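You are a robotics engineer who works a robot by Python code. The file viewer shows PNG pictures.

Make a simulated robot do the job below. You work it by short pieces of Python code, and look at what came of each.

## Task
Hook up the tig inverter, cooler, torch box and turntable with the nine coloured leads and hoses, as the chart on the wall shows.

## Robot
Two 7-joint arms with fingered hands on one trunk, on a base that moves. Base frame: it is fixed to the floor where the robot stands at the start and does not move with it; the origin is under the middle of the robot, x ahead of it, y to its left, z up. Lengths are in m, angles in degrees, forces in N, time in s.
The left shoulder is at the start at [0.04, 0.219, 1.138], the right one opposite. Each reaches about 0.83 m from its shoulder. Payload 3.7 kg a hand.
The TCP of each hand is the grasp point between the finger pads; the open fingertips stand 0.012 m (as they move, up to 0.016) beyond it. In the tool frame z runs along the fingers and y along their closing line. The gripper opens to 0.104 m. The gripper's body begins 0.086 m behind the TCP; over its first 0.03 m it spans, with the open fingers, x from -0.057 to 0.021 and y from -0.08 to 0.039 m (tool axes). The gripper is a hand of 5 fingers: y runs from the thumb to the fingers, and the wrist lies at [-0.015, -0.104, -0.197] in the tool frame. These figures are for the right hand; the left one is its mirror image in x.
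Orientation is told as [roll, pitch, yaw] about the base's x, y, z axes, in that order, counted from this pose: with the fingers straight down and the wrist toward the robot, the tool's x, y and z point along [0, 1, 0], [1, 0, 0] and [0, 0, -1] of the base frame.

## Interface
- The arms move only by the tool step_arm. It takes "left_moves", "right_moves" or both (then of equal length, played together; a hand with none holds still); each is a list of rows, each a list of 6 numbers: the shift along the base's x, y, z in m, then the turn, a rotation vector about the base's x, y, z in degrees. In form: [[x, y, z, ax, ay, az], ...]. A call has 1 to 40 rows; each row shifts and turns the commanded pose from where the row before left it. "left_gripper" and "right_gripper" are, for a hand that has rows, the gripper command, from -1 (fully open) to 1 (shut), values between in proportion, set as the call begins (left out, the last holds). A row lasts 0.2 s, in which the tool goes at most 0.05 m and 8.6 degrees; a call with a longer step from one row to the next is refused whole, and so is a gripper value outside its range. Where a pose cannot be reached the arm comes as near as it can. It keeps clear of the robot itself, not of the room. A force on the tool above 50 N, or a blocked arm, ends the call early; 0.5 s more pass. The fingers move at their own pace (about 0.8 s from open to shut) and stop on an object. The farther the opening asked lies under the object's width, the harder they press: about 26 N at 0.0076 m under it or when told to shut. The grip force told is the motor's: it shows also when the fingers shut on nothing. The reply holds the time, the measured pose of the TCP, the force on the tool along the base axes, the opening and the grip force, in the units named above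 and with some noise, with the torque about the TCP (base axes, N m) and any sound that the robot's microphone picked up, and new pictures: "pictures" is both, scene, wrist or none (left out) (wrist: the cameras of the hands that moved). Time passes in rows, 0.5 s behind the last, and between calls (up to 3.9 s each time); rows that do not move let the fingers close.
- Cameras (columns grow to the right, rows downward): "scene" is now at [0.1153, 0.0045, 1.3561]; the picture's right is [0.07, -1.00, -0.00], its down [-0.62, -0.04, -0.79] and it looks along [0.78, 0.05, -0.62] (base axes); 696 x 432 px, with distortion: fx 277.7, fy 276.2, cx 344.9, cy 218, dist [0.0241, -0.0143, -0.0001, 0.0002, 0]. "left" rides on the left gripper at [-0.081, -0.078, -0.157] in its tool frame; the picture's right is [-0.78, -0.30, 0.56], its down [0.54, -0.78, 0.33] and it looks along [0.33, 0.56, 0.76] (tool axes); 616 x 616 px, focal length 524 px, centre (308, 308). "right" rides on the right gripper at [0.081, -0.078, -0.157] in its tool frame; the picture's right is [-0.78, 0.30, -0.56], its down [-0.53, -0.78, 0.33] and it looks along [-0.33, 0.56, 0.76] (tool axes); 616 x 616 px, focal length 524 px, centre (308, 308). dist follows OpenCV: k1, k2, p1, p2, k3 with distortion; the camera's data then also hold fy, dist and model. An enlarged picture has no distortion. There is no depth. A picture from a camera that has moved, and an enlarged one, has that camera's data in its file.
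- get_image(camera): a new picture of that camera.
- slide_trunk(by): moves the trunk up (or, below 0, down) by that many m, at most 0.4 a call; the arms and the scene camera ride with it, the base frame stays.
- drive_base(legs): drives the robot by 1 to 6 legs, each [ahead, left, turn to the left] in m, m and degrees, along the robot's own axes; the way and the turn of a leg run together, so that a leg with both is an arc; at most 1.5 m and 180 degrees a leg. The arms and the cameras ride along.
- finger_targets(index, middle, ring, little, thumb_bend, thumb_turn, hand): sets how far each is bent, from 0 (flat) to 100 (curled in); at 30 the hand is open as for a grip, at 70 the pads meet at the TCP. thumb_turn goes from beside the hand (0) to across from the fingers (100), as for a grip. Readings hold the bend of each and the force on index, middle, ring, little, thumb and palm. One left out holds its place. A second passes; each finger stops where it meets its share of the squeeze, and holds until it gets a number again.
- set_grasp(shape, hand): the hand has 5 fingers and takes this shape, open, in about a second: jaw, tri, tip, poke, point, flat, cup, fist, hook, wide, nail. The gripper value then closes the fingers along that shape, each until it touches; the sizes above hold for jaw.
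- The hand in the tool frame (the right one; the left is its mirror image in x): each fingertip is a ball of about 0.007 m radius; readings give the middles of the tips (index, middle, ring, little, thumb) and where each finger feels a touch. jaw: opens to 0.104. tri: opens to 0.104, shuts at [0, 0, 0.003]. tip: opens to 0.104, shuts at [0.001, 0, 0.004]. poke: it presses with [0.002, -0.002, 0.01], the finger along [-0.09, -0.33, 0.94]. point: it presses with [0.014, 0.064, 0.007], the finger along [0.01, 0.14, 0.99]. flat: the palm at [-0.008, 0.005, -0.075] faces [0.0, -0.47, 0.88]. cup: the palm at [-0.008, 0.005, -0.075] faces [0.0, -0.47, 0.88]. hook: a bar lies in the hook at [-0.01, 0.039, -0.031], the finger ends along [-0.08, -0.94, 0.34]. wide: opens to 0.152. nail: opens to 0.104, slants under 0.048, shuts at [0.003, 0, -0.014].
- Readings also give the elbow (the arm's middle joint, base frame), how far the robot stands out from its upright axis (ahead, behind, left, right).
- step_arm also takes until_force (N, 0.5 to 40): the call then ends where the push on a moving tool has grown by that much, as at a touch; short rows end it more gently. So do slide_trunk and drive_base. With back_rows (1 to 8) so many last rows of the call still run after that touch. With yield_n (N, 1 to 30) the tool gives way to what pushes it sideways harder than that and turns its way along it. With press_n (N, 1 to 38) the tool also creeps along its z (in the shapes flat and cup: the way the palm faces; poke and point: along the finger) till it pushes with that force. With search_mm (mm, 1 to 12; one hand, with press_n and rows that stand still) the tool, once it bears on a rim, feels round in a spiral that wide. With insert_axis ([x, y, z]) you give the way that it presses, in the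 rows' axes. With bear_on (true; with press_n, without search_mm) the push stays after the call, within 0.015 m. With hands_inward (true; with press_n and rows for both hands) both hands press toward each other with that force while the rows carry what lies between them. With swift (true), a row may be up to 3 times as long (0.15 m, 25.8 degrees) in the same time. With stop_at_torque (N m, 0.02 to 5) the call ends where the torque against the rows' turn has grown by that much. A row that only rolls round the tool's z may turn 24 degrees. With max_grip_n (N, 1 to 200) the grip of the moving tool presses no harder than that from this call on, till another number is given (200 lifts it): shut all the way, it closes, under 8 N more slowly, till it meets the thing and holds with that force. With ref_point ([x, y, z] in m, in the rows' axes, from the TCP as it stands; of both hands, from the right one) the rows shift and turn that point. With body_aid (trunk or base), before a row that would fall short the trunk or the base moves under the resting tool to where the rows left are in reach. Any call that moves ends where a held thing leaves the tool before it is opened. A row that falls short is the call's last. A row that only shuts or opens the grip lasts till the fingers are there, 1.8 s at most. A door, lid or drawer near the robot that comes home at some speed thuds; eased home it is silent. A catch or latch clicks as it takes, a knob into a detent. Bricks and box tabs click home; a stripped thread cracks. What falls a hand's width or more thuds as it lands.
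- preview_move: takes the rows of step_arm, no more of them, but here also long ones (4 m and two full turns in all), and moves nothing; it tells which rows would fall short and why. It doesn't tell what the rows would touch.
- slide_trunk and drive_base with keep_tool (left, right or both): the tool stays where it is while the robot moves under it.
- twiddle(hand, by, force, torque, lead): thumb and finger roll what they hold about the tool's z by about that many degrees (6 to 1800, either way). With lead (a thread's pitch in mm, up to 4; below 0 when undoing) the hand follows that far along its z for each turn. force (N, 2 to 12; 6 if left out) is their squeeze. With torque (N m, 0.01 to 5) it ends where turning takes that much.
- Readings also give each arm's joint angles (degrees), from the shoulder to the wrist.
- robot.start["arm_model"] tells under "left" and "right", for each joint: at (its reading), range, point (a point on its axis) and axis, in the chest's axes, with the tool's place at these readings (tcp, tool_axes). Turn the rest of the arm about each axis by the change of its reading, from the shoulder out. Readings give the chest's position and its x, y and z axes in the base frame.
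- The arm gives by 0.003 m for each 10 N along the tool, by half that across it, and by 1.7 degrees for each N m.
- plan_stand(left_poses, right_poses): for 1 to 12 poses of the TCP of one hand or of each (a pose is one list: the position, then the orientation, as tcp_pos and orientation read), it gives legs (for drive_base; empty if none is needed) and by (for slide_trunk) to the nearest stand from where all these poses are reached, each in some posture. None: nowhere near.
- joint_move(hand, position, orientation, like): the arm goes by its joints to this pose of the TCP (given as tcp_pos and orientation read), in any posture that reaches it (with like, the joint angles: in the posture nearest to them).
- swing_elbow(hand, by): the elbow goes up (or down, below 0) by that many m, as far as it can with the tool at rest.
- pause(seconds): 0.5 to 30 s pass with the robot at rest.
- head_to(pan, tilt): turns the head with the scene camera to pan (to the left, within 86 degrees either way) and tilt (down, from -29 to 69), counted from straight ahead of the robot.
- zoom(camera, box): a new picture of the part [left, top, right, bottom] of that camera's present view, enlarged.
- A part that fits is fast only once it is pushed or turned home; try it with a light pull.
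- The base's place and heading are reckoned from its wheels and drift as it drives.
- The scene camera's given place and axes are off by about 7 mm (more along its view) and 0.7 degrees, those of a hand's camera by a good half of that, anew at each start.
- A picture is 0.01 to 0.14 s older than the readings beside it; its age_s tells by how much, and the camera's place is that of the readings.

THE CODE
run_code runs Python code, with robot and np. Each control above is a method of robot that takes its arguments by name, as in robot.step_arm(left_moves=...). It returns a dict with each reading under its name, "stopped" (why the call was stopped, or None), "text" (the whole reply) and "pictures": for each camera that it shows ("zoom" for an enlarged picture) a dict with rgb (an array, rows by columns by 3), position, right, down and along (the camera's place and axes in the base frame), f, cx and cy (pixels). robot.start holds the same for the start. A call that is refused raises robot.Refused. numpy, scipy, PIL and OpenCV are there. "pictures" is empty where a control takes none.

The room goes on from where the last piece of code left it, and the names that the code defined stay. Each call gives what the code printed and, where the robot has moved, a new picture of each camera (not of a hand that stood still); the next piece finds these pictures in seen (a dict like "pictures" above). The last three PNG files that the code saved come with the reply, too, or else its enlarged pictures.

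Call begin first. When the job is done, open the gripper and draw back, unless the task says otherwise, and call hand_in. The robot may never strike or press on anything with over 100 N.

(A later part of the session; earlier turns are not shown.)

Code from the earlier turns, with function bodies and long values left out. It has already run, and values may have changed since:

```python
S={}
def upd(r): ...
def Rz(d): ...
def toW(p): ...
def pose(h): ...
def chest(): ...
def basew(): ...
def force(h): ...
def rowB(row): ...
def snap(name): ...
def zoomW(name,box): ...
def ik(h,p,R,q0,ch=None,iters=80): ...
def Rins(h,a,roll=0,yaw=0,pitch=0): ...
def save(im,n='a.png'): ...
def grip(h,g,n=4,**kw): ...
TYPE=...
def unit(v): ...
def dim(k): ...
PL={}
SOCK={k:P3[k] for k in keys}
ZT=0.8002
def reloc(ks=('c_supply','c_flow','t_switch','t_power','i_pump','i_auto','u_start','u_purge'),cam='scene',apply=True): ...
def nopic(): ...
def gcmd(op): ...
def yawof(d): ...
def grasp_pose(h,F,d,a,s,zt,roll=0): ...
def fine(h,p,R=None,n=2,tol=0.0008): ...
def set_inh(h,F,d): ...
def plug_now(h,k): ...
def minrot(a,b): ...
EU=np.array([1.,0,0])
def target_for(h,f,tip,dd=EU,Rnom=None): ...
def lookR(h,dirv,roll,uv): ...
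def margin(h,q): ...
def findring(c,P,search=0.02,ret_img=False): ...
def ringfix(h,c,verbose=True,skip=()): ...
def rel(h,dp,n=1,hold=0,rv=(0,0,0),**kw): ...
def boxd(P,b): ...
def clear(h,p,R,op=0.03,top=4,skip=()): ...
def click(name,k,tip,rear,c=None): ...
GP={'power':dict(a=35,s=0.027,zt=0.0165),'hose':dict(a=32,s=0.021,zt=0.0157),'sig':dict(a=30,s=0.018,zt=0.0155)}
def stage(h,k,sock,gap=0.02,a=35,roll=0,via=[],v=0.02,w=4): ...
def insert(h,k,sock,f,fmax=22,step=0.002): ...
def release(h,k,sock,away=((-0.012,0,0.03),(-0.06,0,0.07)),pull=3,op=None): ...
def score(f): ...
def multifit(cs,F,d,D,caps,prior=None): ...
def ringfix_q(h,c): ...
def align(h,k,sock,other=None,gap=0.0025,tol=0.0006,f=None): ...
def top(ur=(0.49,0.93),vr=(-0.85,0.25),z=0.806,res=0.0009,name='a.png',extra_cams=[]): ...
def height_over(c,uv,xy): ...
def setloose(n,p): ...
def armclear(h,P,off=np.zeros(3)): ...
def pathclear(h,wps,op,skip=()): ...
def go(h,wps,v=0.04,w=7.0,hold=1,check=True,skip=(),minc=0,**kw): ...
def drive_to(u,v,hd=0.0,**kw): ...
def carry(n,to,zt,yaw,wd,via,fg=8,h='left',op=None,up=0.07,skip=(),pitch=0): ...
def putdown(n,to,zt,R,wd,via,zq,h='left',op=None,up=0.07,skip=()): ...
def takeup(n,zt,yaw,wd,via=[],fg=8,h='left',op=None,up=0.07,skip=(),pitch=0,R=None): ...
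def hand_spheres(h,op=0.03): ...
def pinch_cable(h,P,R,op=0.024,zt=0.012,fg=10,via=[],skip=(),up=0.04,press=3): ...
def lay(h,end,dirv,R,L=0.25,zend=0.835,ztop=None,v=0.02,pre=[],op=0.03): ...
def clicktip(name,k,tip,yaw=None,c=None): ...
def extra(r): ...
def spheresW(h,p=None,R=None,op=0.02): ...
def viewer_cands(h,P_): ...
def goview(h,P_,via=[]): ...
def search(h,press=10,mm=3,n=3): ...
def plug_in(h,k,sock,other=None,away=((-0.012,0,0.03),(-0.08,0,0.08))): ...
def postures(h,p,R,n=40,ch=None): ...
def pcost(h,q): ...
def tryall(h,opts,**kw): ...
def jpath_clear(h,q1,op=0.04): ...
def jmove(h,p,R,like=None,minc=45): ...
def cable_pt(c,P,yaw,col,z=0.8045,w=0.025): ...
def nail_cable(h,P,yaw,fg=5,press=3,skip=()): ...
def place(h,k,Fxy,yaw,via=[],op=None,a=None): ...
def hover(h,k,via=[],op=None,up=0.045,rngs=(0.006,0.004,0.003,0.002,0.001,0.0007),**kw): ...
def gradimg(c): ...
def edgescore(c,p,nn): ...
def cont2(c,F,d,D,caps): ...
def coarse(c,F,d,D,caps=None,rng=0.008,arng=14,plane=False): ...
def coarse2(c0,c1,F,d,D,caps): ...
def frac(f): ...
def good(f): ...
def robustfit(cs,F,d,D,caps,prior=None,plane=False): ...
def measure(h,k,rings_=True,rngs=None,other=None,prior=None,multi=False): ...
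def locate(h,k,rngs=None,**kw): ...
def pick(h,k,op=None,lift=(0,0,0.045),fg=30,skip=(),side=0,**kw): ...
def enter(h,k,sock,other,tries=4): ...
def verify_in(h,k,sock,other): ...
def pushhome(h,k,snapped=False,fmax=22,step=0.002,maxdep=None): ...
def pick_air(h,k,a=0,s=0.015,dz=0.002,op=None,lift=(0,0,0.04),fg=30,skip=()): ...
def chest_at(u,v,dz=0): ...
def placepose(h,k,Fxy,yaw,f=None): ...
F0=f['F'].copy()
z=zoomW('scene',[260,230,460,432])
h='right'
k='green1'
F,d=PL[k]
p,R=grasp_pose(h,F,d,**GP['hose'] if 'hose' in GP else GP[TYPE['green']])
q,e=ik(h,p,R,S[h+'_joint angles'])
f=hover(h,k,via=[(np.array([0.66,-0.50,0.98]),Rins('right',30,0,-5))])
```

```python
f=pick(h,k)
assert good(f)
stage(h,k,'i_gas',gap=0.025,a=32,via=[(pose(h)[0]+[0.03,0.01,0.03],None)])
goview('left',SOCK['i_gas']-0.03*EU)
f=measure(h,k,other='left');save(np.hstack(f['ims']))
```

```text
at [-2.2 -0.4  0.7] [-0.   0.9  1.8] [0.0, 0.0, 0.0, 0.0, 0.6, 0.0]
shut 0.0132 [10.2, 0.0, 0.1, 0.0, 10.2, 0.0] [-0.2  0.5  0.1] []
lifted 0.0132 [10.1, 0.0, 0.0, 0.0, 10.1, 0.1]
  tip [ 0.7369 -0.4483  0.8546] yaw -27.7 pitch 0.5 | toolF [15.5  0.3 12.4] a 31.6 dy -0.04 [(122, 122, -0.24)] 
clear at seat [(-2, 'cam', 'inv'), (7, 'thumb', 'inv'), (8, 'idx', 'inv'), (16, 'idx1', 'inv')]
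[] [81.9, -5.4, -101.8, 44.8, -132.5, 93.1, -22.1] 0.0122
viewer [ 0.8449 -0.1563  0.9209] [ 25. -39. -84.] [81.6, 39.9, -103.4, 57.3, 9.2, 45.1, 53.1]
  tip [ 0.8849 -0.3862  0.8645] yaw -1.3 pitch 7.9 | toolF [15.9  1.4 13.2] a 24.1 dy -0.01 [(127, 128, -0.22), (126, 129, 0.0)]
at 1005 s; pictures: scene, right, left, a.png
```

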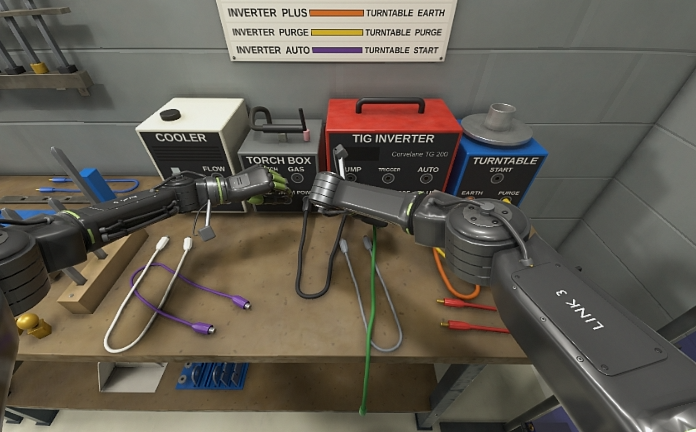

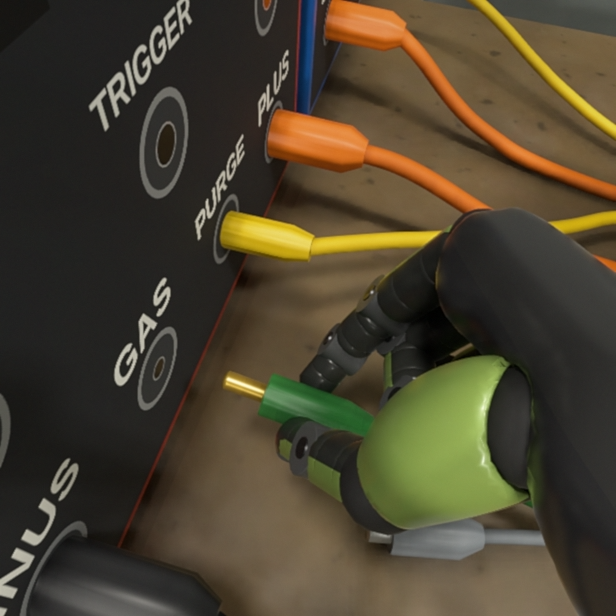

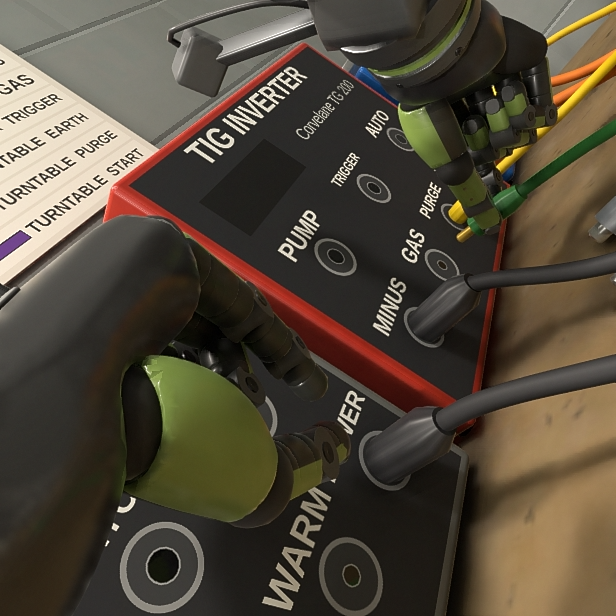

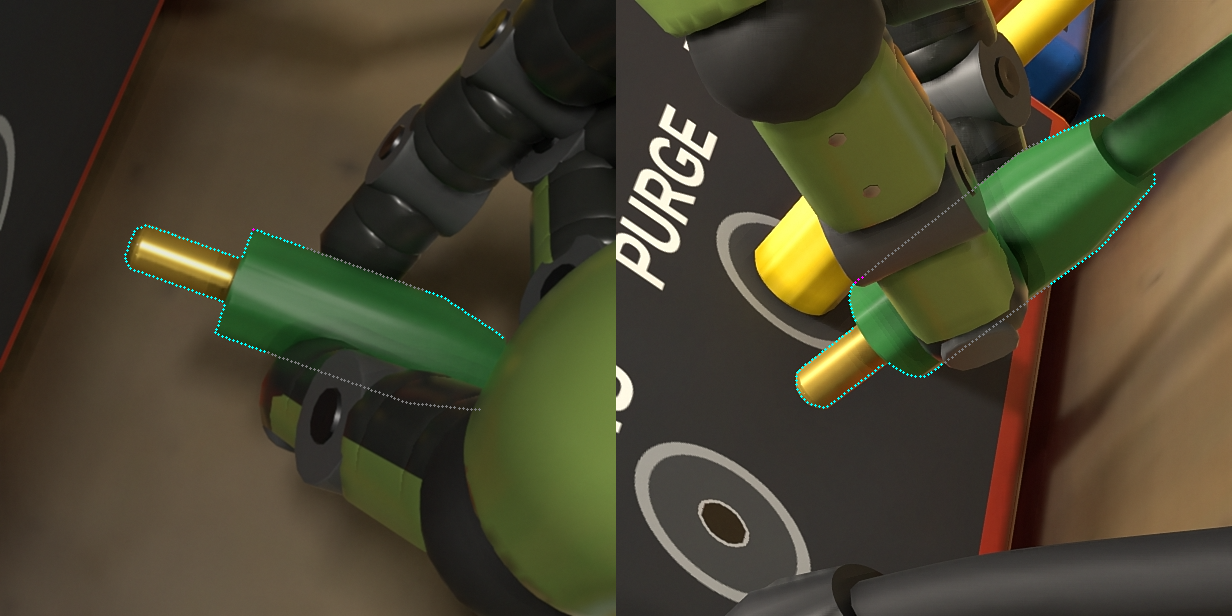

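```python
def enter2(h,k,sock,other,tries=4,amin=31.5,dep=0.0055):
    f=measure(h,k,other=other)
    if not good(f): save(np.hstack(f['ims']));print('bad fit');return None
    pit=max(0,amin-f['a']);dd=np.array([np.cos(np.radians(pit)),0,np.sin(np.radians(pit))]);print('keep pitch',round(pit,1))
    p,R=target_for(h,f,SOCK[sock]-0.004*EU,dd=dd);go(h,[(p,R)],v=0.006,w=1.5,hold=2,check=False)
    for t in range(tries):
        for i in range(3):
            f=measure(h,k,other=other);e=f['tip']-SOCK[sock];print('err mm',(e*1000).round(1))
            if not good(f): save(np.hstack(f['ims']));print('bad fit');return None
            if np.hypot(e[1],e[2])<0.0007 and e[0]>-0.003:break
            rel(h,[np.clip(-0.0018-e[0],-0.003,0.003),-e[1],-e[2]],1,2)
        else:
            f=measure(h,k,other=other);e=f['tip']-SOCK[sock];print('err mm',(e*1000).round(1))
        save(np.hstack(f['ims']));p0=pose(h)[0]
        c_=[0,-e[1],-e[2]] if np.hypot(e[1],e[2])>0.0005 else [0,0,0]
        L=(dep-e[0])/5
        rows=[rowB(np.r_[c_,0,0,0])]+[rowB([L,0,L*dd[2]*0.7,0,0,0])]*5+[[0]*6]*2
        r=upd(robot.step_arm(**{h+'_moves':rows},until_force=4));dp=(pose(h)[0]-p0)[0]+e[0];print('entered %.1f'%(dp*1000),force(h).round(1),bool(r['stopped']))
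        if dp>0.003 and force(h)[0]>-4.5:return f
        rel(h,[-0.004,0,0],2,2)
    return None
print(S['right_finger forces'],S['right_opening'])
f=enter2(h,k,'i_gas','left')
if f is not None:
    ok,f=verify_in(h,k,'i_gas','left');print(ok);save(np.hstack(f['ims']))
```

```text
[23.8, 0.0, 0.1, 0.1, 23.8, 0.0] 0.0119
  tip [ 0.8849 -0.3861  0.8645] yaw -1.3 pitch 7.9 | toolF [15.9  1.5 13.2] a 24.1 dy -0.01 [(126, 127, -0.22), (126, 128, -0.0)] 
keep pitch 7.4
  tip [ 0.9068 -0.3865  0.859 ] yaw -0.1 pitch 7.3 | toolF [15.3  1.1 12.8] a 23.9 dy -0.01 [(124, 128, -0.2), (118, 122, 0.0)] 
err mm [-4.1 -1.2 -1.3]
  tip [ 0.909  -0.3862  0.8609] yaw -0.1 pitch 7.4 | toolF [15.6  1.  11.4] a 23.9 dy -0.01 [(124, 126, -0.21), (117, 120, -0.01)] 
err mm [-1.8 -0.8  0.6]
  tip [ 0.9088 -0.3847  0.8604] yaw -0.1 pitch 7.4 | toolF [15.4  1.2 11.8] a 23.9 dy -0.01 [(126, 127, -0.2), (116, 119, 0.01)] 
err mm [-2.   0.6  0. ]
entered 4.1 [-2.1 -1.1  0.5] True
  tip [ 0.9146 -0.3852  0.8604] yaw -0.1 pitch 8.6 | toolF [15.6  1.5 11.7] a 22.7 dy -0.02 [(112, 122, -0.18), (95, 105, -0.0)] 
in-hole check mm [3.8 0.2 0. ]
True
at 1013 s; pictures: scene, right, b.png, a.png
```

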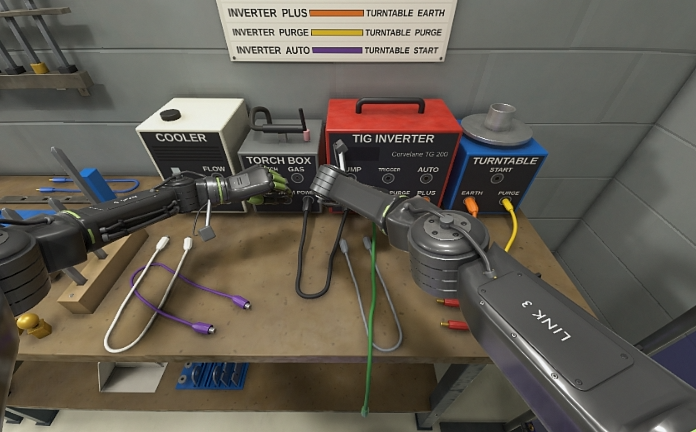

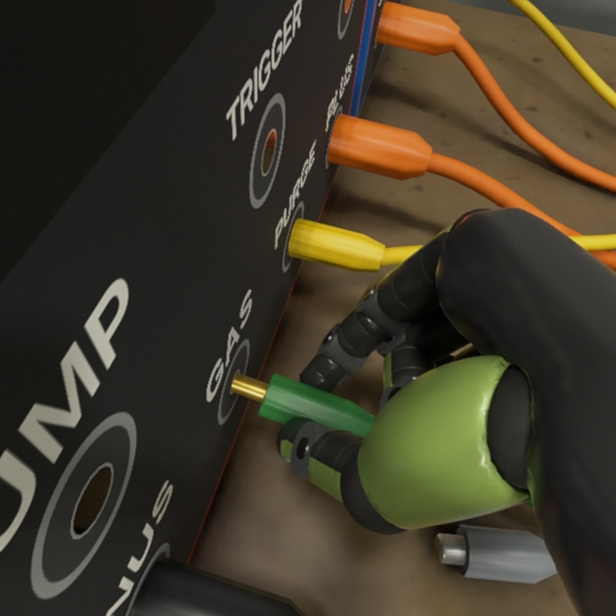

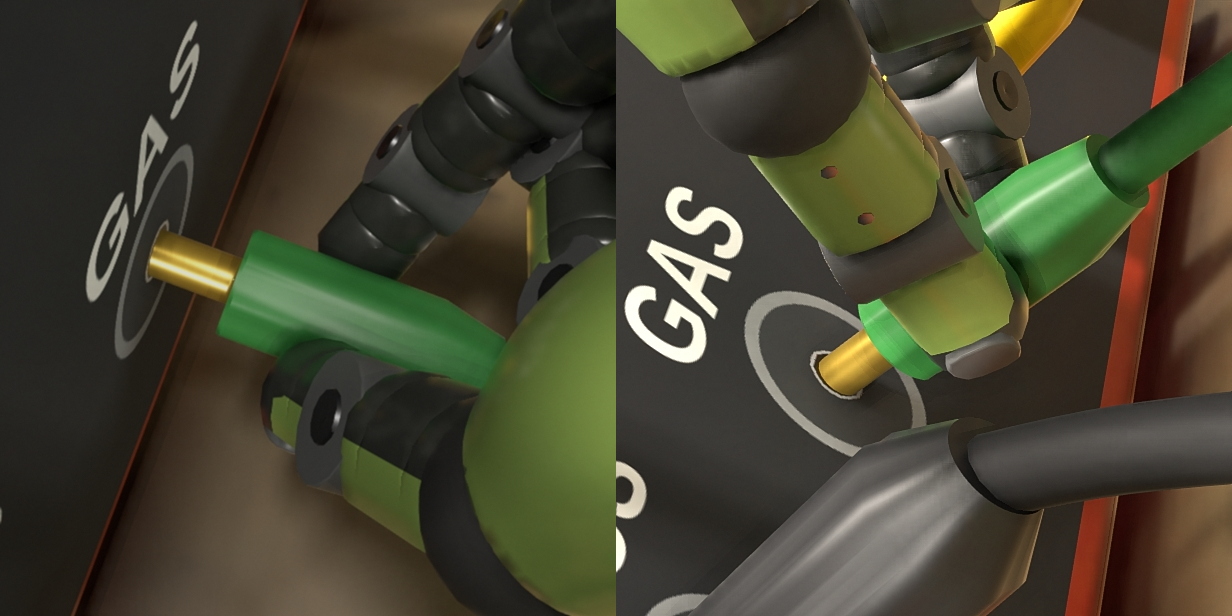

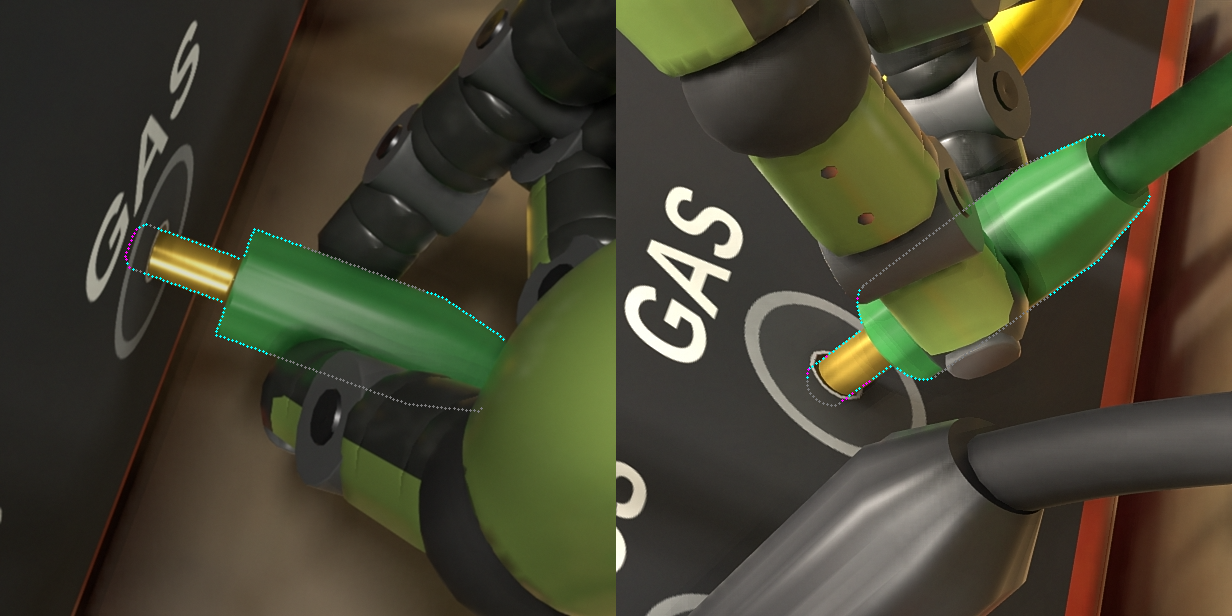

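```python
for i in range(3):
    rel(h,[0.0003,0,0.0017],1,2)
    f=measure(h,k,other='left');print((1000*(f['tip']-SOCK['i_gas'])).round(1),force(h).round(1),S[h+'_finger forces'])
    if np.degrees(np.arcsin(f['d'][2]))<2 or not good(f):break
save(np.hstack(f['ims']))
```

```text
tip [ 0.9153 -0.3854  0.8602] yaw -1.0 pitch 5.5 | toolF [14.1  1.9 12.2] a 25.7 dy -0.00 [(108, 119, -0.19), (98, 102, 0.02)] 
[ 4.5 -0.  -0.1] [-4.4 -0.3 -0.3] [23.4, 0.1, 0.1, 0.1, 22.8, 0.0]
  tip [ 0.9155 -0.3853  0.8601] yaw -0.6 pitch 4.0 | toolF [15.3  0.7 12. ] a 27.2 dy -0.01 [(114, 120, -0.17), (91, 95, 0.04)] 
[ 4.6  0.  -0.2] [-4.4  0.1 -2.2] [23.0, 0.1, 0.0, 0.1, 23.0, 0.0]
  tip [ 0.9156 -0.3853  0.8601] yaw -0.5 pitch 1.1 | toolF [13.7  0.9 13.9] a 29.8 dy -0.01 [(110, 116, -0.18), (87, 91, 0.07)] 
[ 4.7 -0.  -0.3] [-3.9 -0.4 -3. ] [22.8, 0.1, 0.0, 0.0, 22.7, 0.0]
at 1016 s; pictures: scene, right, a.png
```

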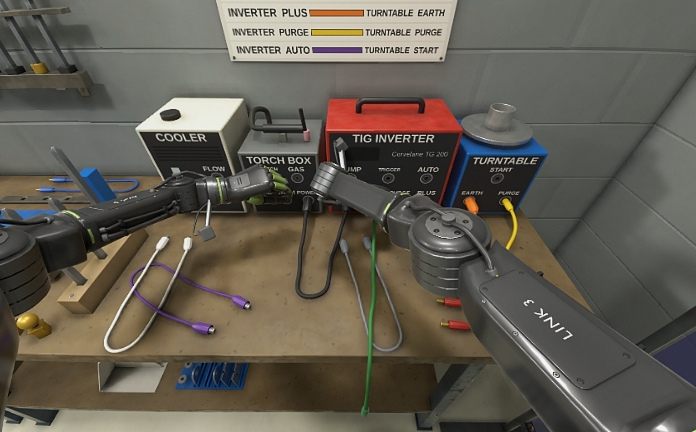

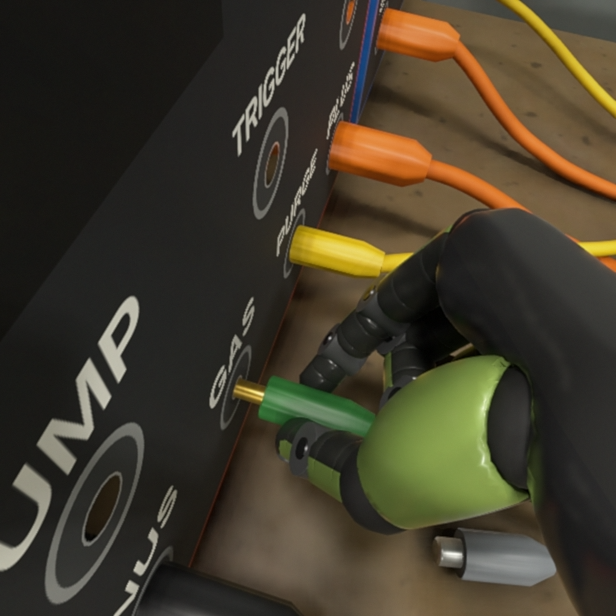

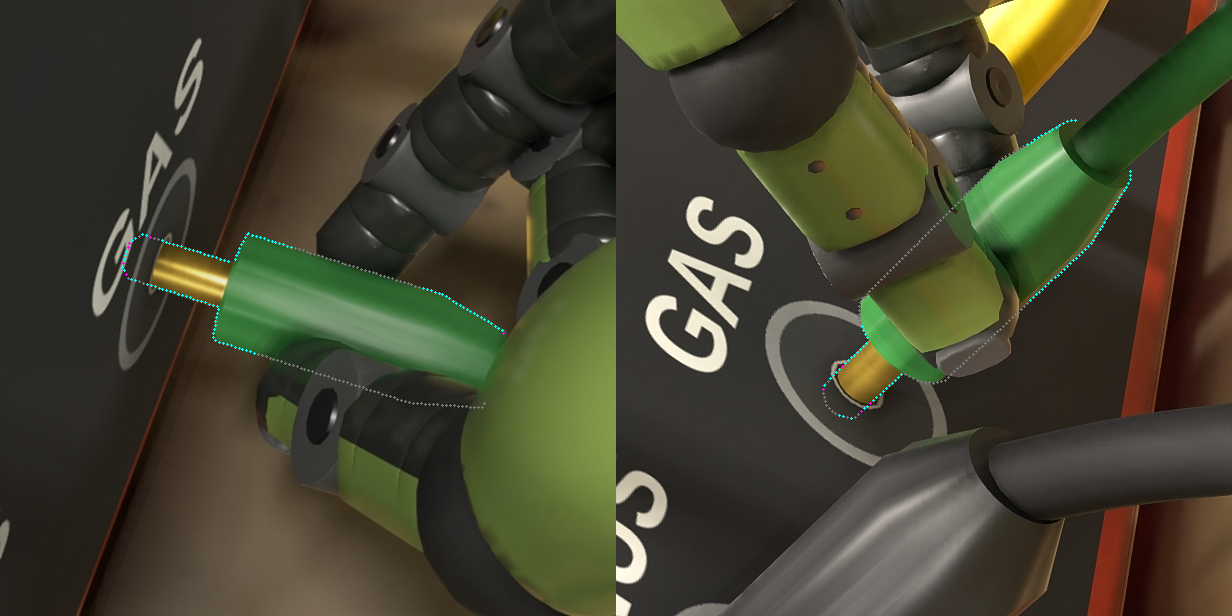

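```python
sn=pushhome(h,k)
ok,f=verify_in(h,k,'i_gas','left')
```

```text
1.6:-5,-0,-2 3.9:-4,-1,-2 4.3:-4,-1,-3 6.3:-5,1,-1 6.4:-6,0,-2['right hand out of reach, approached as far as the arm can: row 1 (row 1: joint 2 at its end (1 is at the shoulder); short by 0.004 m and 0.0 degrees)'] 6.6:-6,1,-2 6.6:-6,-1,-2['right hand out of reach, approached as far as the arm can: row 1 (row 1: the arm is stretched; short by 0.003 m and 0.0 degrees)'] 5.5:-6,1,-2 5.4:-6,1,-2['right hand out of reach, approached as far as the arm can: row 1 (row 1: the arm is stretched; short by 0.003 m and 0.0 degrees)'] 5.9:-8,1,-2 5.9:-7,1,-2['right hand out of reach, approached as far as the arm can: row 1 (row 1: the arm is stretched; short by 0.004 m and 0.0 degrees)'] 6.4:-8,3,-2 6.4:-8,2,-2['right hand out of reach, approached as far as the arm can: row 1 (row 1: the arm is stretched; short by 0.004 m and 0.0 degrees)'] 6.1:-7,4,-3 6.1:-6,3,-5['right hand out of reach, approached as far as the arm can: row 1 (row 1: the arm is stretched; short by 0.004 m and 0.0 degrees)'] 6.4:-7,5,-3 6.4:-7,4,-3['right hand out of reach, approached as far as the arm can: row 1 (row 1: the arm is stretched; short by 0.004 m and 0.0 degrees)'] 7.4:-9,5,-2 7.5:-9,5,-2['right hand out of reach, approached as far as the arm can: row 1 (row 1: the arm is stretched; short by 0.004 m and 0.0 degrees)'] 7.5:-9,5,-3
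snapped False 0.0114 [20.8, 0.0, 0.0, 0.0, 26.3, 0.1]
  no rings right
  tip [ 0.9208 -0.383   0.8607] yaw 2.0 pitch -0.6 | toolF [13.2 -2.8 11.2] a 31.4 dy -0.05 [(87, 90, -0.18), (76, 83, -0.03)] 
in-hole check mm [9.9 2.4 0.3]
at 1028 s; pictures: scene, right, b.png
```

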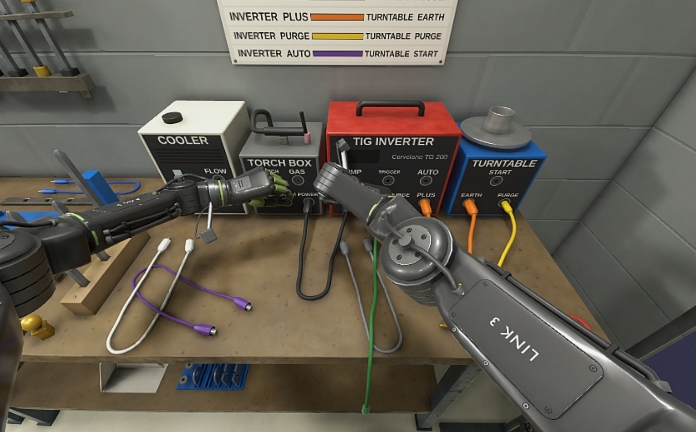

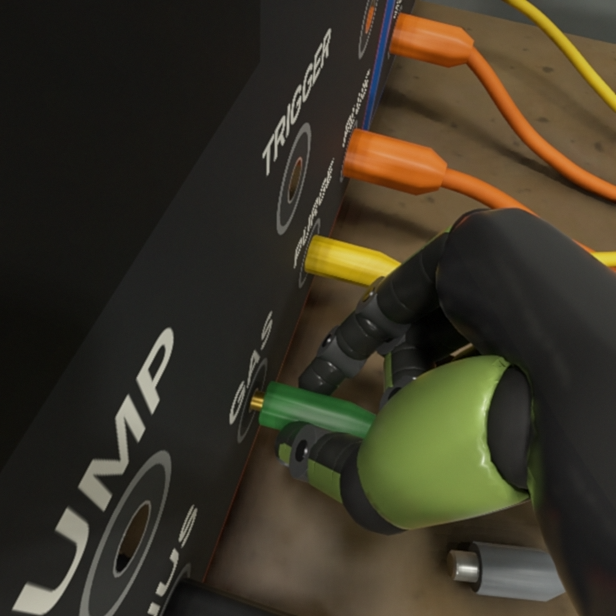

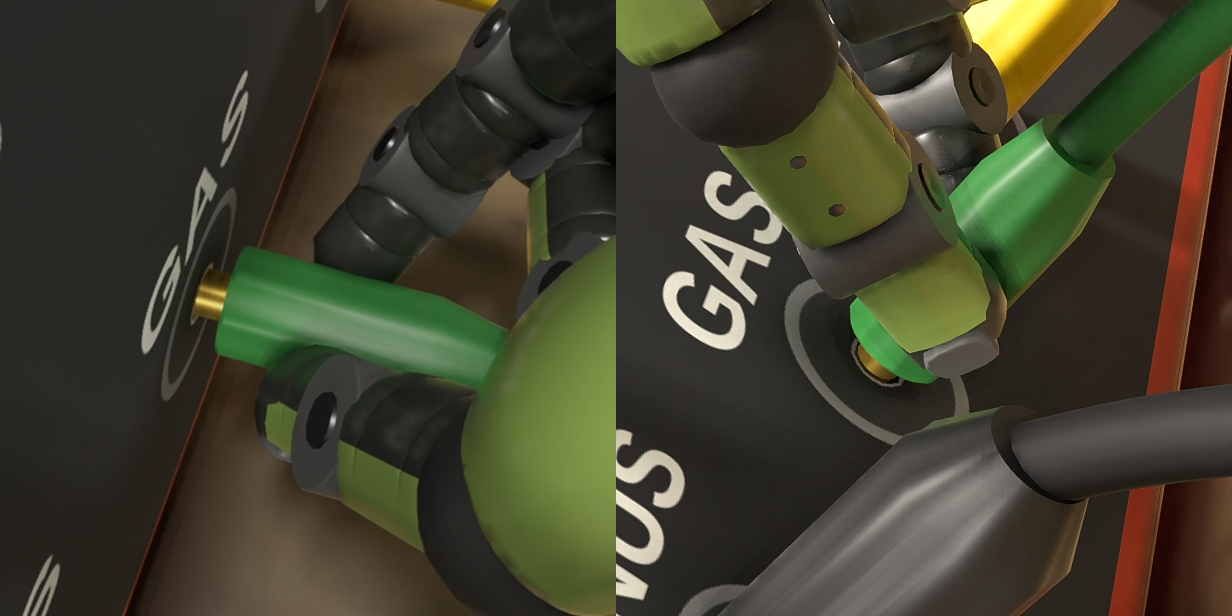

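```python
rel(h,[-0.001,0.002,0.0005],1,2);print(force(h).round(1),pose(h)[0])
p0=pose(h)[0]
r=drive_to(0.22,-0.315,keep_tool='both');print(basew(),pose(h)[0]-p0,force(h).round(1),S[h+'_finger forces'],S[h+'_joint angles'])
f=measure(h,k,other='left');print((1000*(f['tip']-SOCK['i_gas'])).round(1));save(np.hstack(f['ims']))
```

```text
[-7.6  5.3 -4.3] [ 0.8873 -0.386   0.8638]
(np.float64(0.18601304053149975), np.float64(-0.3191328676773978), np.float64(-0.02363106259909742)) [0. 0. 0.] [-7.9  3.5 -4.4] [20.7, 0.0, 0.1, 0.0, 24.9, 0.1] [81.6, -20.0, -128.3, 11.5, -104.3, 77.2, -37.0]
  tip [ 0.9224 -0.3853  0.8602] yaw -0.6 pitch 0.2 | toolF [14.   0.4 13.3] a 30.2 dy 0.00 [(89, 100, -0.14), (73, 86, 0.07)] 
[11.5 -0.  -0.2]
at 1030 s; pictures: scene, a.png
```

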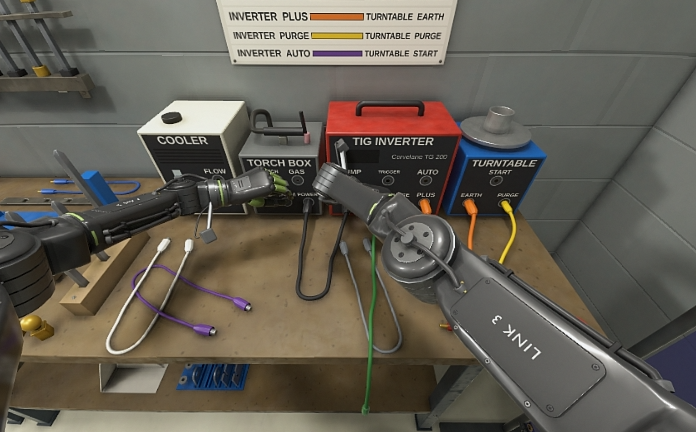

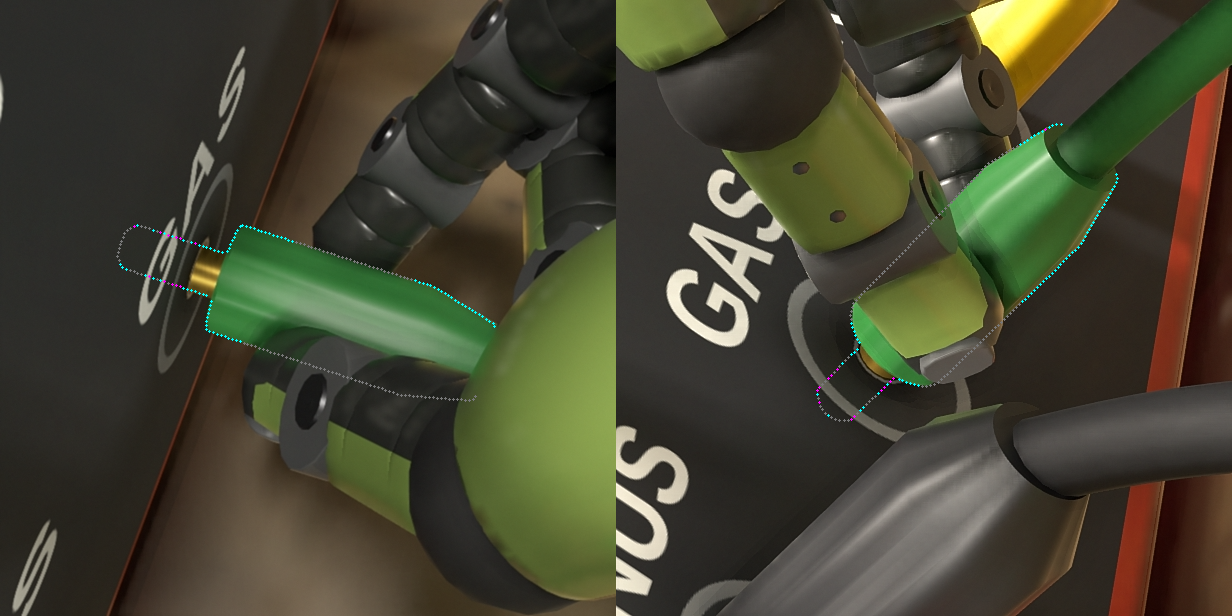

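```python
print(r['text'][:1500]);print(chest()[0])
```

```text
clock: 1029.2
left_tcp_pos: [0.8523, 0.1077, 0.9214]
left_orientation: [25.3, -39.1, -65.5]
left_ft_force: [0.0, -0.2, 0.0]
left_ft_torque: [-0.01, -0.04, 0.07]
left_opening: 0.0117
left_finger_force: 0.1
left_shape: tip
left_bend: [66.0, 93.0, 95.0, 96.0, 66.0, 100.0]
left_finger forces: [0.0, 0.1, 0.0, 0.1, 0.0, 0.1]
left_fingertips: [[-0.0014, 0.0128, 0.0038], [0.0093, -0.0046, -0.047], [0.0248, -0.0069, -0.055], [0.0358, -0.0084, -0.0617], [0.0, -0.0132, 0.0024]]
left_joint angles: [80.6, 39.4, -103.1, 56.4, 9.4, 45.4, 52.4]
left_elbow: [0.4256, 0.2275, 1.0987]
right_tcp_pos: [0.9626, -0.0965, 0.8638]
right_orientation: [30.7, 0.3, -72.4]
right_ft_force: [-8.6, 0.9, -4.4]
right_ft_torque: [-0.03, 0.07, 0.1]
right_opening: 0.0111
right_finger_force: 25.4
right_shape: tip
right_bend: [67.0, 100.0, 100.0, 100.0, 66.0, 100.0]
right_finger forces: [20.7, 0.0, 0.1, 0.0, 24.9, 0.1]
right_fingertips: [[0.0011, 0.0112, 0.0029], [-0.0086, -0.003, -0.0596], [-0.0251, -0.0034, -0.0663], [-0.0365, -0.0065, -0.0708], [0.0009, -0.0128, 0.0035]]
right_touch: [[0.001, 0.0077, 0.0032], -, -, -, [0.0007, -0.0084, 0.0022]]
right_joint angles: [81.6, -20.0, -128.3, 11.5, -104.3, 77.2, -37.0]
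right_elbow: [0.6165, -0.2383, 1.093]
trunk travel left (down, up): [-0.384, 0.088]
robot x, y, heading: [0.2756, -0.2523, 18.2]
stands out: [0.713, 0.354, 0.476, 0.286]
chest position: [0.278, -0.245, 1.1472]
chest axes: [[0.9501, 0.312, -0.0027], [-0.312, 0.9501, -0.0024], [0.0018, 0.0032, 1.0]]
head pa
[ 0.1901 -0.3132  1.1464]
at 1030 s; pictures: none, as the robot has not moved
```

```python
rel(h,[-0.002,0,-0.001],1,2);print(force(h).round(1))
pg,Rg=pose(h)
grip(h,gcmd(0.029),4)
go(h,[(pg+[-0.02,0,0.012],Rg),(pg+[-0.055,0,0.03],Rg)],v=0.012,check=False)
r=drive_to(0.222,-0.315,keep_tool='left');print(basew(),extra(r))
reloc(['i_pump','i_trigger','i_auto','t_gas','t_switch','c_flow','u_start'])
print(pose(h)[0],S[h+'_joint angles'])
```

```text
[ 0.7  2.1 -2.3]
(np.float64(0.22061117091119864), np.float64(-0.31125762963468717), np.float64(-0.12363106259909529)) []
reloc failed 1
[ 0.864  -0.3801  0.8942] [93.1, -3.1, -116.2, 56.9, -114.3, 91.2, -15.4]
at 1036 s; pictures: scene, right, 1583_zoom.png
```

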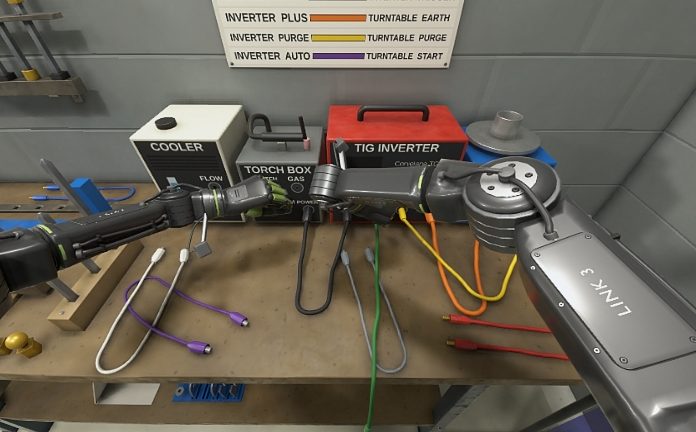

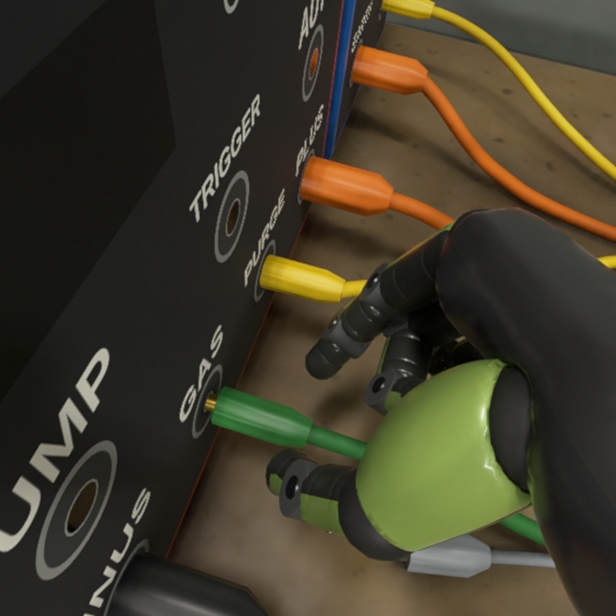

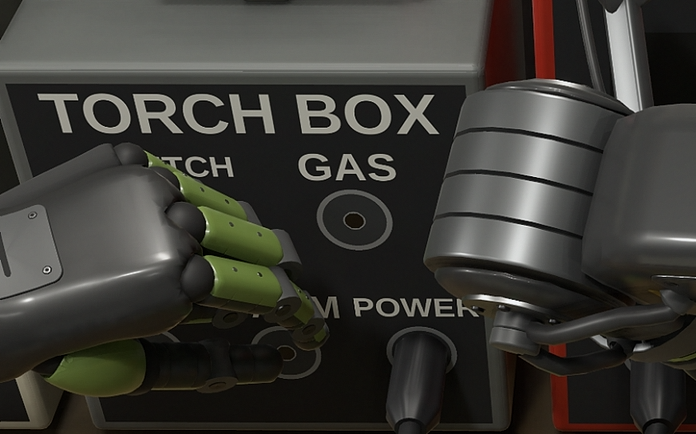

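```python
c=snap(h);x,piv=ringfix_q(h,c);print(x,piv);nopic()
```

```text
[ 0.0006 -0.0004 -0.0006  0.0011  0.0006  0.0017] [ 0.8599 -0.305   1.0699]
at 1036 s; pictures: a.png
```

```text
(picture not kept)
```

```python
def regrip_in(h,k,sock,depth,a=32,s=0.019,fg=30):
    F=SOCK[sock]+(depth-dim(k)[5])*EU;R=Rins(h,a);p=F-s*EU-R@np.array([0,0,0.002])
    go(h,[(p+[-0.015,0,0.02],R),(p,R)],v=0.01,w=3,hold=2,check=False,until_force=5);fine(h,p,R)
    print('at',((pose(h)[0]-p)*1000).round(1),force(h).round(1),S[h+'_finger forces'])
    grip(h,1,8,max_grip_n=fg);set_inh(h,F,EU);print(S[h+'_opening'],S[h+'_finger forces'],force(h).round(1))
regrip_in(h,k,'i_gas',0.0112)
ok,f=verify_in(h,k,'i_gas','left');print(ok,S[h+'_finger forces'],S[h+'_joint angles'])
if ok:
    sn=pushhome(h,k,maxdep=0.011)
    ok,f=verify_in(h,k,'i_gas','left')
```

```text
at [ 1.  -0.5 -0. ] [ 0.3  0.4 -1.4] [0.0, 0.0, 0.0, 0.0, 0.0, 0.0]
0.0101 [25.2, 0.1, 0.0, 0.0, 25.4, 0.0] [-1.2  0.6  0.5]
  tip [ 0.9221 -0.3855  0.8599] yaw 0.3 pitch 1.1 | toolF [14.  -1.6 11.9] a 30.7 dy -0.00 [(83, 99, -0.13), (81, 92, 0.08)] 
in-hole check mm [11.3 -0.1 -0.4]
True [25.1, 0.0, 0.1, 0.0, 25.5, 0.0] [82.5, -3.7, -105.0, 47.2, -130.6, 90.6, -21.7]
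0.4:-3,0,-0 0.8:-8,-1,0 1.6:-12,-2,1 3.2:-11,-2,0 5.1:-12,-1,1['heard: snap'] 5.5:-14,-2,1
snapped True 0.0098 [26.4, 0.0, 0.0, 0.0, 25.4, 0.1]
  tip [ 0.9269 -0.3854  0.86  ] yaw 0.5 pitch 0.9 | toolF [14.8 -0.7 11.1] a 30.5 dy -0.01 [(77, 83, -0.13), (75, 79, 0.04)] 
in-hole check mm [16.1 -0.1 -0.4]
at 1048 s; pictures: scene, right, b.png
```

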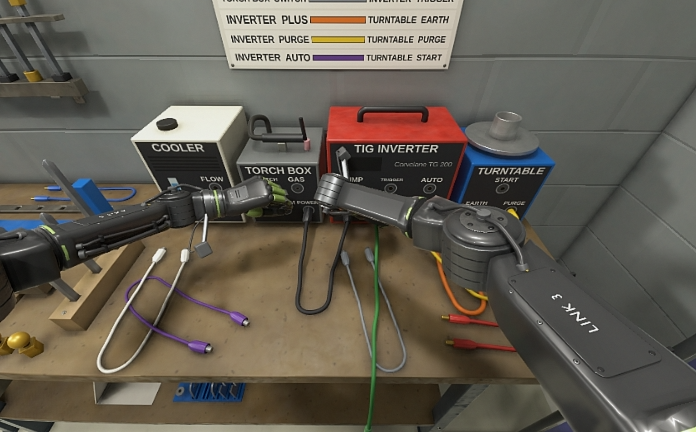

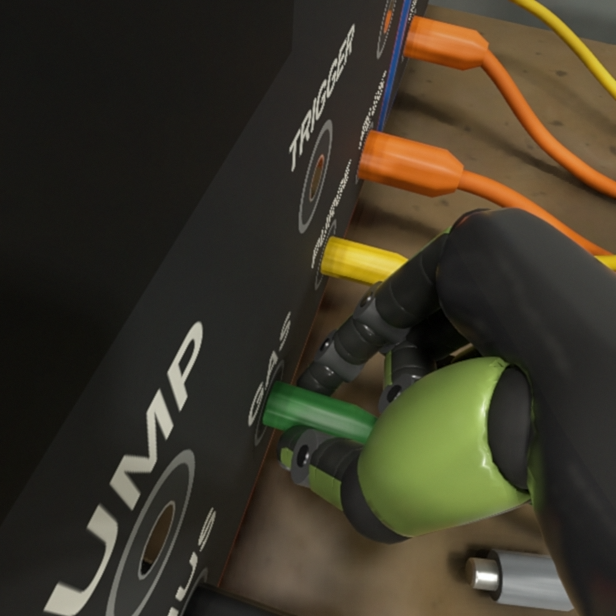

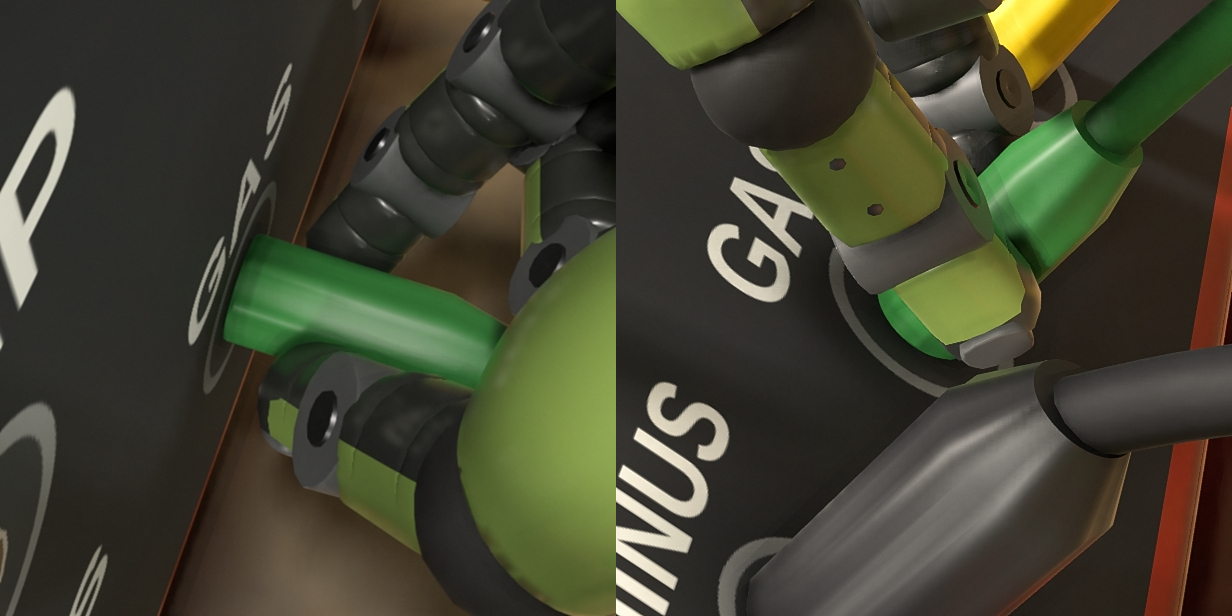

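```python
release(h,k,'i_gas')
go('right',[(np.array([0.72,-0.58,1.02]),Rins('right',25,0,20))])
p,R=pose('left');go('left',[(p+[-0.06,0.02,0.06],R),(np.array([0.70,0.0,1.03]),Rins('left',15,0,-55))])
r=upd(robot.head_to(pan=0,tilt=52))
top(ur=(0.40,0.93))
```

```text
pull -2.1:-5.7 -2.4:-2.2 -0.9:0.4 -1.3:3.9
released [-0.6  0.1  0. ] []
at 1065 s; pictures: scene, right, left, a.png
```

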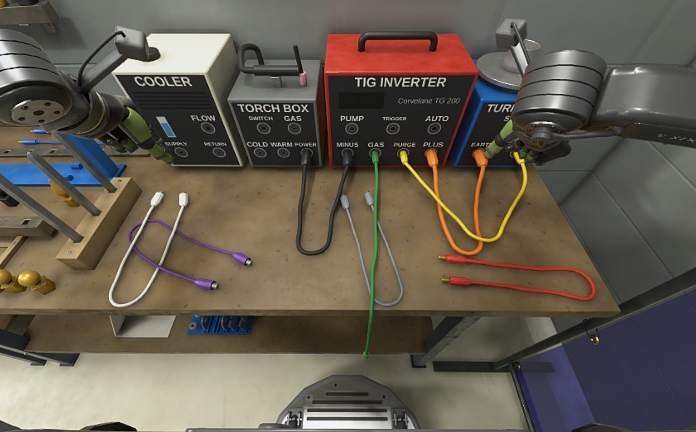

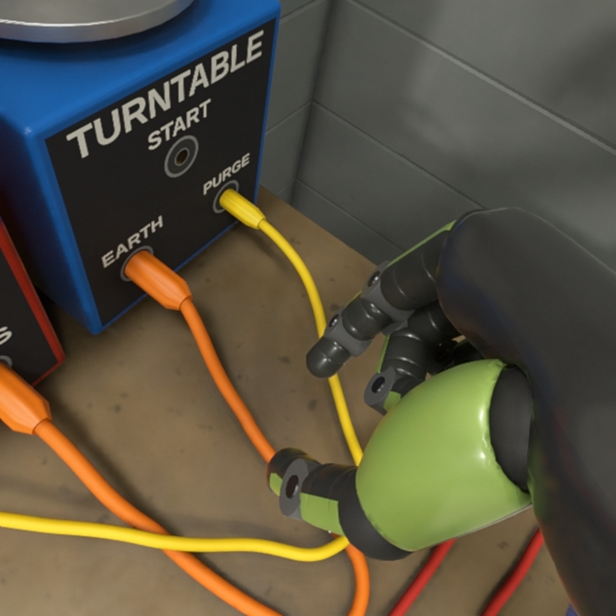

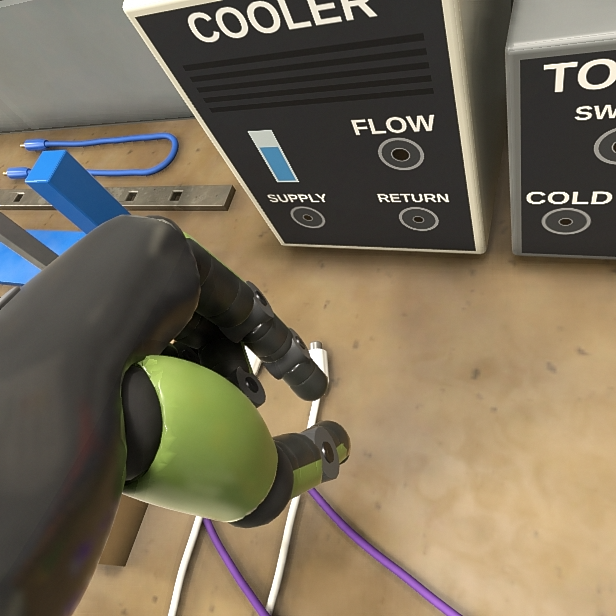

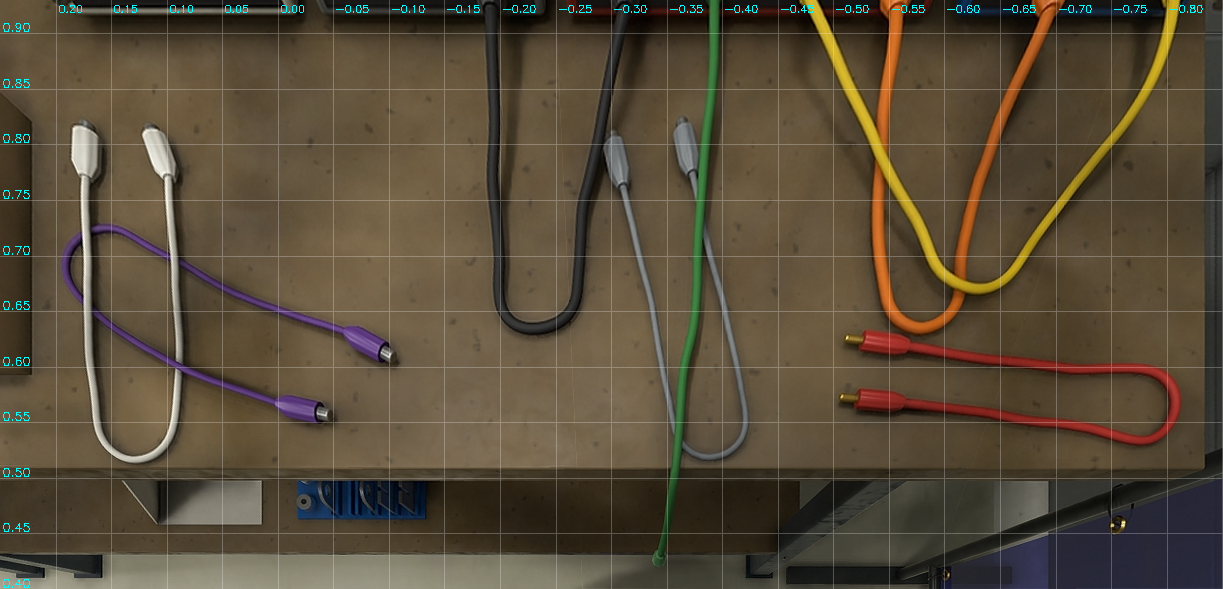

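```python
def setPL(k,tip,rear):
    d=unit(np.array([tip[0]-rear[0],tip[1]-rear[1],0.]));D=dim(k);PL[k]=(np.array([tip[0],tip[1],ZT+D[0]])-d*D[5],d);print(k,PL[k][0],round(yawof(d),1))
setPL('purple1',(0.556,-0.050),(0.566,0.003));setPL('purple2',(0.608,-0.106),(0.632,-0.06))
print(dim('purple1'),GP)
h='left';k='purple1';F,d=PL[k]
for b in[(0.16,-0.31),(0.16,-0.2),(0.16,-0.1)]:
    ch=chest_at(*b,0.08);p,R=grasp_pose(h,F,d,a=0,s=0.016,zt=0.0125);q,e=ik(h,p,R,S[h+'_joint angles'],ch);print(b,'pick',q.round(0),round(e,3),round(margin(h,q)))
    for P_,pit,yw in[((0.62,0.03,1.0),-20,-90),((0.66,0.06,1.2),-45,-80),((0.66,0.04,1.35),-60,-70),((0.64,0.0,1.48),-70,-70)]:
        q,e=ik(h,np.array(P_),Rins(h,0,0,yw,pit),q,ch);print('   ',P_,q.round(0),round(e,3),round(margin(h,q)))
```

```text
purple1 [ 0.558  -0.0392  0.8099] -100.7
purple2 [ 0.6131 -0.0962  0.8099] -117.6
[0.0097 0.027  0.0105 0.0051 0.0054 0.011 ] {'power': {'a': 35, 's': 0.027, 'zt': 0.0165}, 'hose': {'a': 32, 's': 0.019, 'zt': 0.012}, 'sig': {'a': 32, 's': 0.018, 'zt': 0.0125}}
(0.16, -0.31) pick [  90.   66. -137.  118.   12.  -37.   90.] 0.0 10
    (0.62, 0.03, 1.0) [ 133.   83. -144.  112.   88.  -36.   35.] 0.0 3
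    (0.66, 0.06, 1.2) [ 146.   82. -132.   94.  122.  -52.   30.] 0.0 15
    (0.66, 0.04, 1.35) [ 156.   77. -126.   92.  121.  -54.   55.] 0.0 14
    (0.64, 0.0, 1.48) [ 161.   67. -120.   85.  128.  -55.   65.] 0.0 9
(0.16, -0.2) pick [  87.   46. -134.  122.   13.  -54.  104.] 0.0 13
    (0.62, 0.03, 1.0) [ 127.   66. -142.  123.   62.  -33.   77.] 0.0 5
    (0.66, 0.06, 1.2) [ 147.   74. -135.  109.  110.  -40.   55.] 0.0 12
    (0.66, 0.04, 1.35) [ 158.   69. -130.  106.  111.  -42.   78.] 0.0 12
    (0.64, 0.0, 1.48) [ 163.   59. -123.   97.  120.  -44.   85.] 0.0 7
(0.16, -0.1) pick [  86.   26. -131.  118.   21.  -64.  113.] 0.0 16
    (0.62, 0.03, 1.0) [ 115.   51. -128.  125.   50.  -43.  102.] 0.0 19
    (0.66, 0.06, 1.2) [ 136.   63. -123.  117.   90.  -36.   85.] 0.0 24
    (0.66, 0.04, 1.35) [ 146.   59. -116.  112.   93.  -41.  104.] 0.0 24
    (0.64, 0.0, 1.48) [ 152.   50. -108.  101.  103.  -44.  109.] 0.0 18
at 1065 s; pictures: none, as the robot has not moved
```

```python
upd(robot.slide_trunk(by=0.08))
go('left',[(np.array([0.68,-0.15,1.08]),Rins('left',5,0,-85))])
drive_to(0.16,-0.17)
upd(robot.head_to(pan=0,tilt=42))
reloc(['c_supply','t_switch','t_gas','i_pump','i_trigger','i_auto','u_start','t_cold','t_warm'])
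f=hover(h,k,a=0,s=0.016);save(np.hstack(f['ims']))
```

```text
reloc 7 shift mm [-1.2  2.6] deg 0.03 res mm [0.06 0.07 0.02 0.01 0.06 0.05 0.16] base [ 0.162 -0.166  0.107]
clear []
locate purple1 [ 0.5555 -0.0386  0.8091] yaw -103.6 pitch 2.5 moved [-2.5  0.6 -0.8] [(174, 188, -0.31)]
at 1075 s; pictures: scene, right, left, a.png
```

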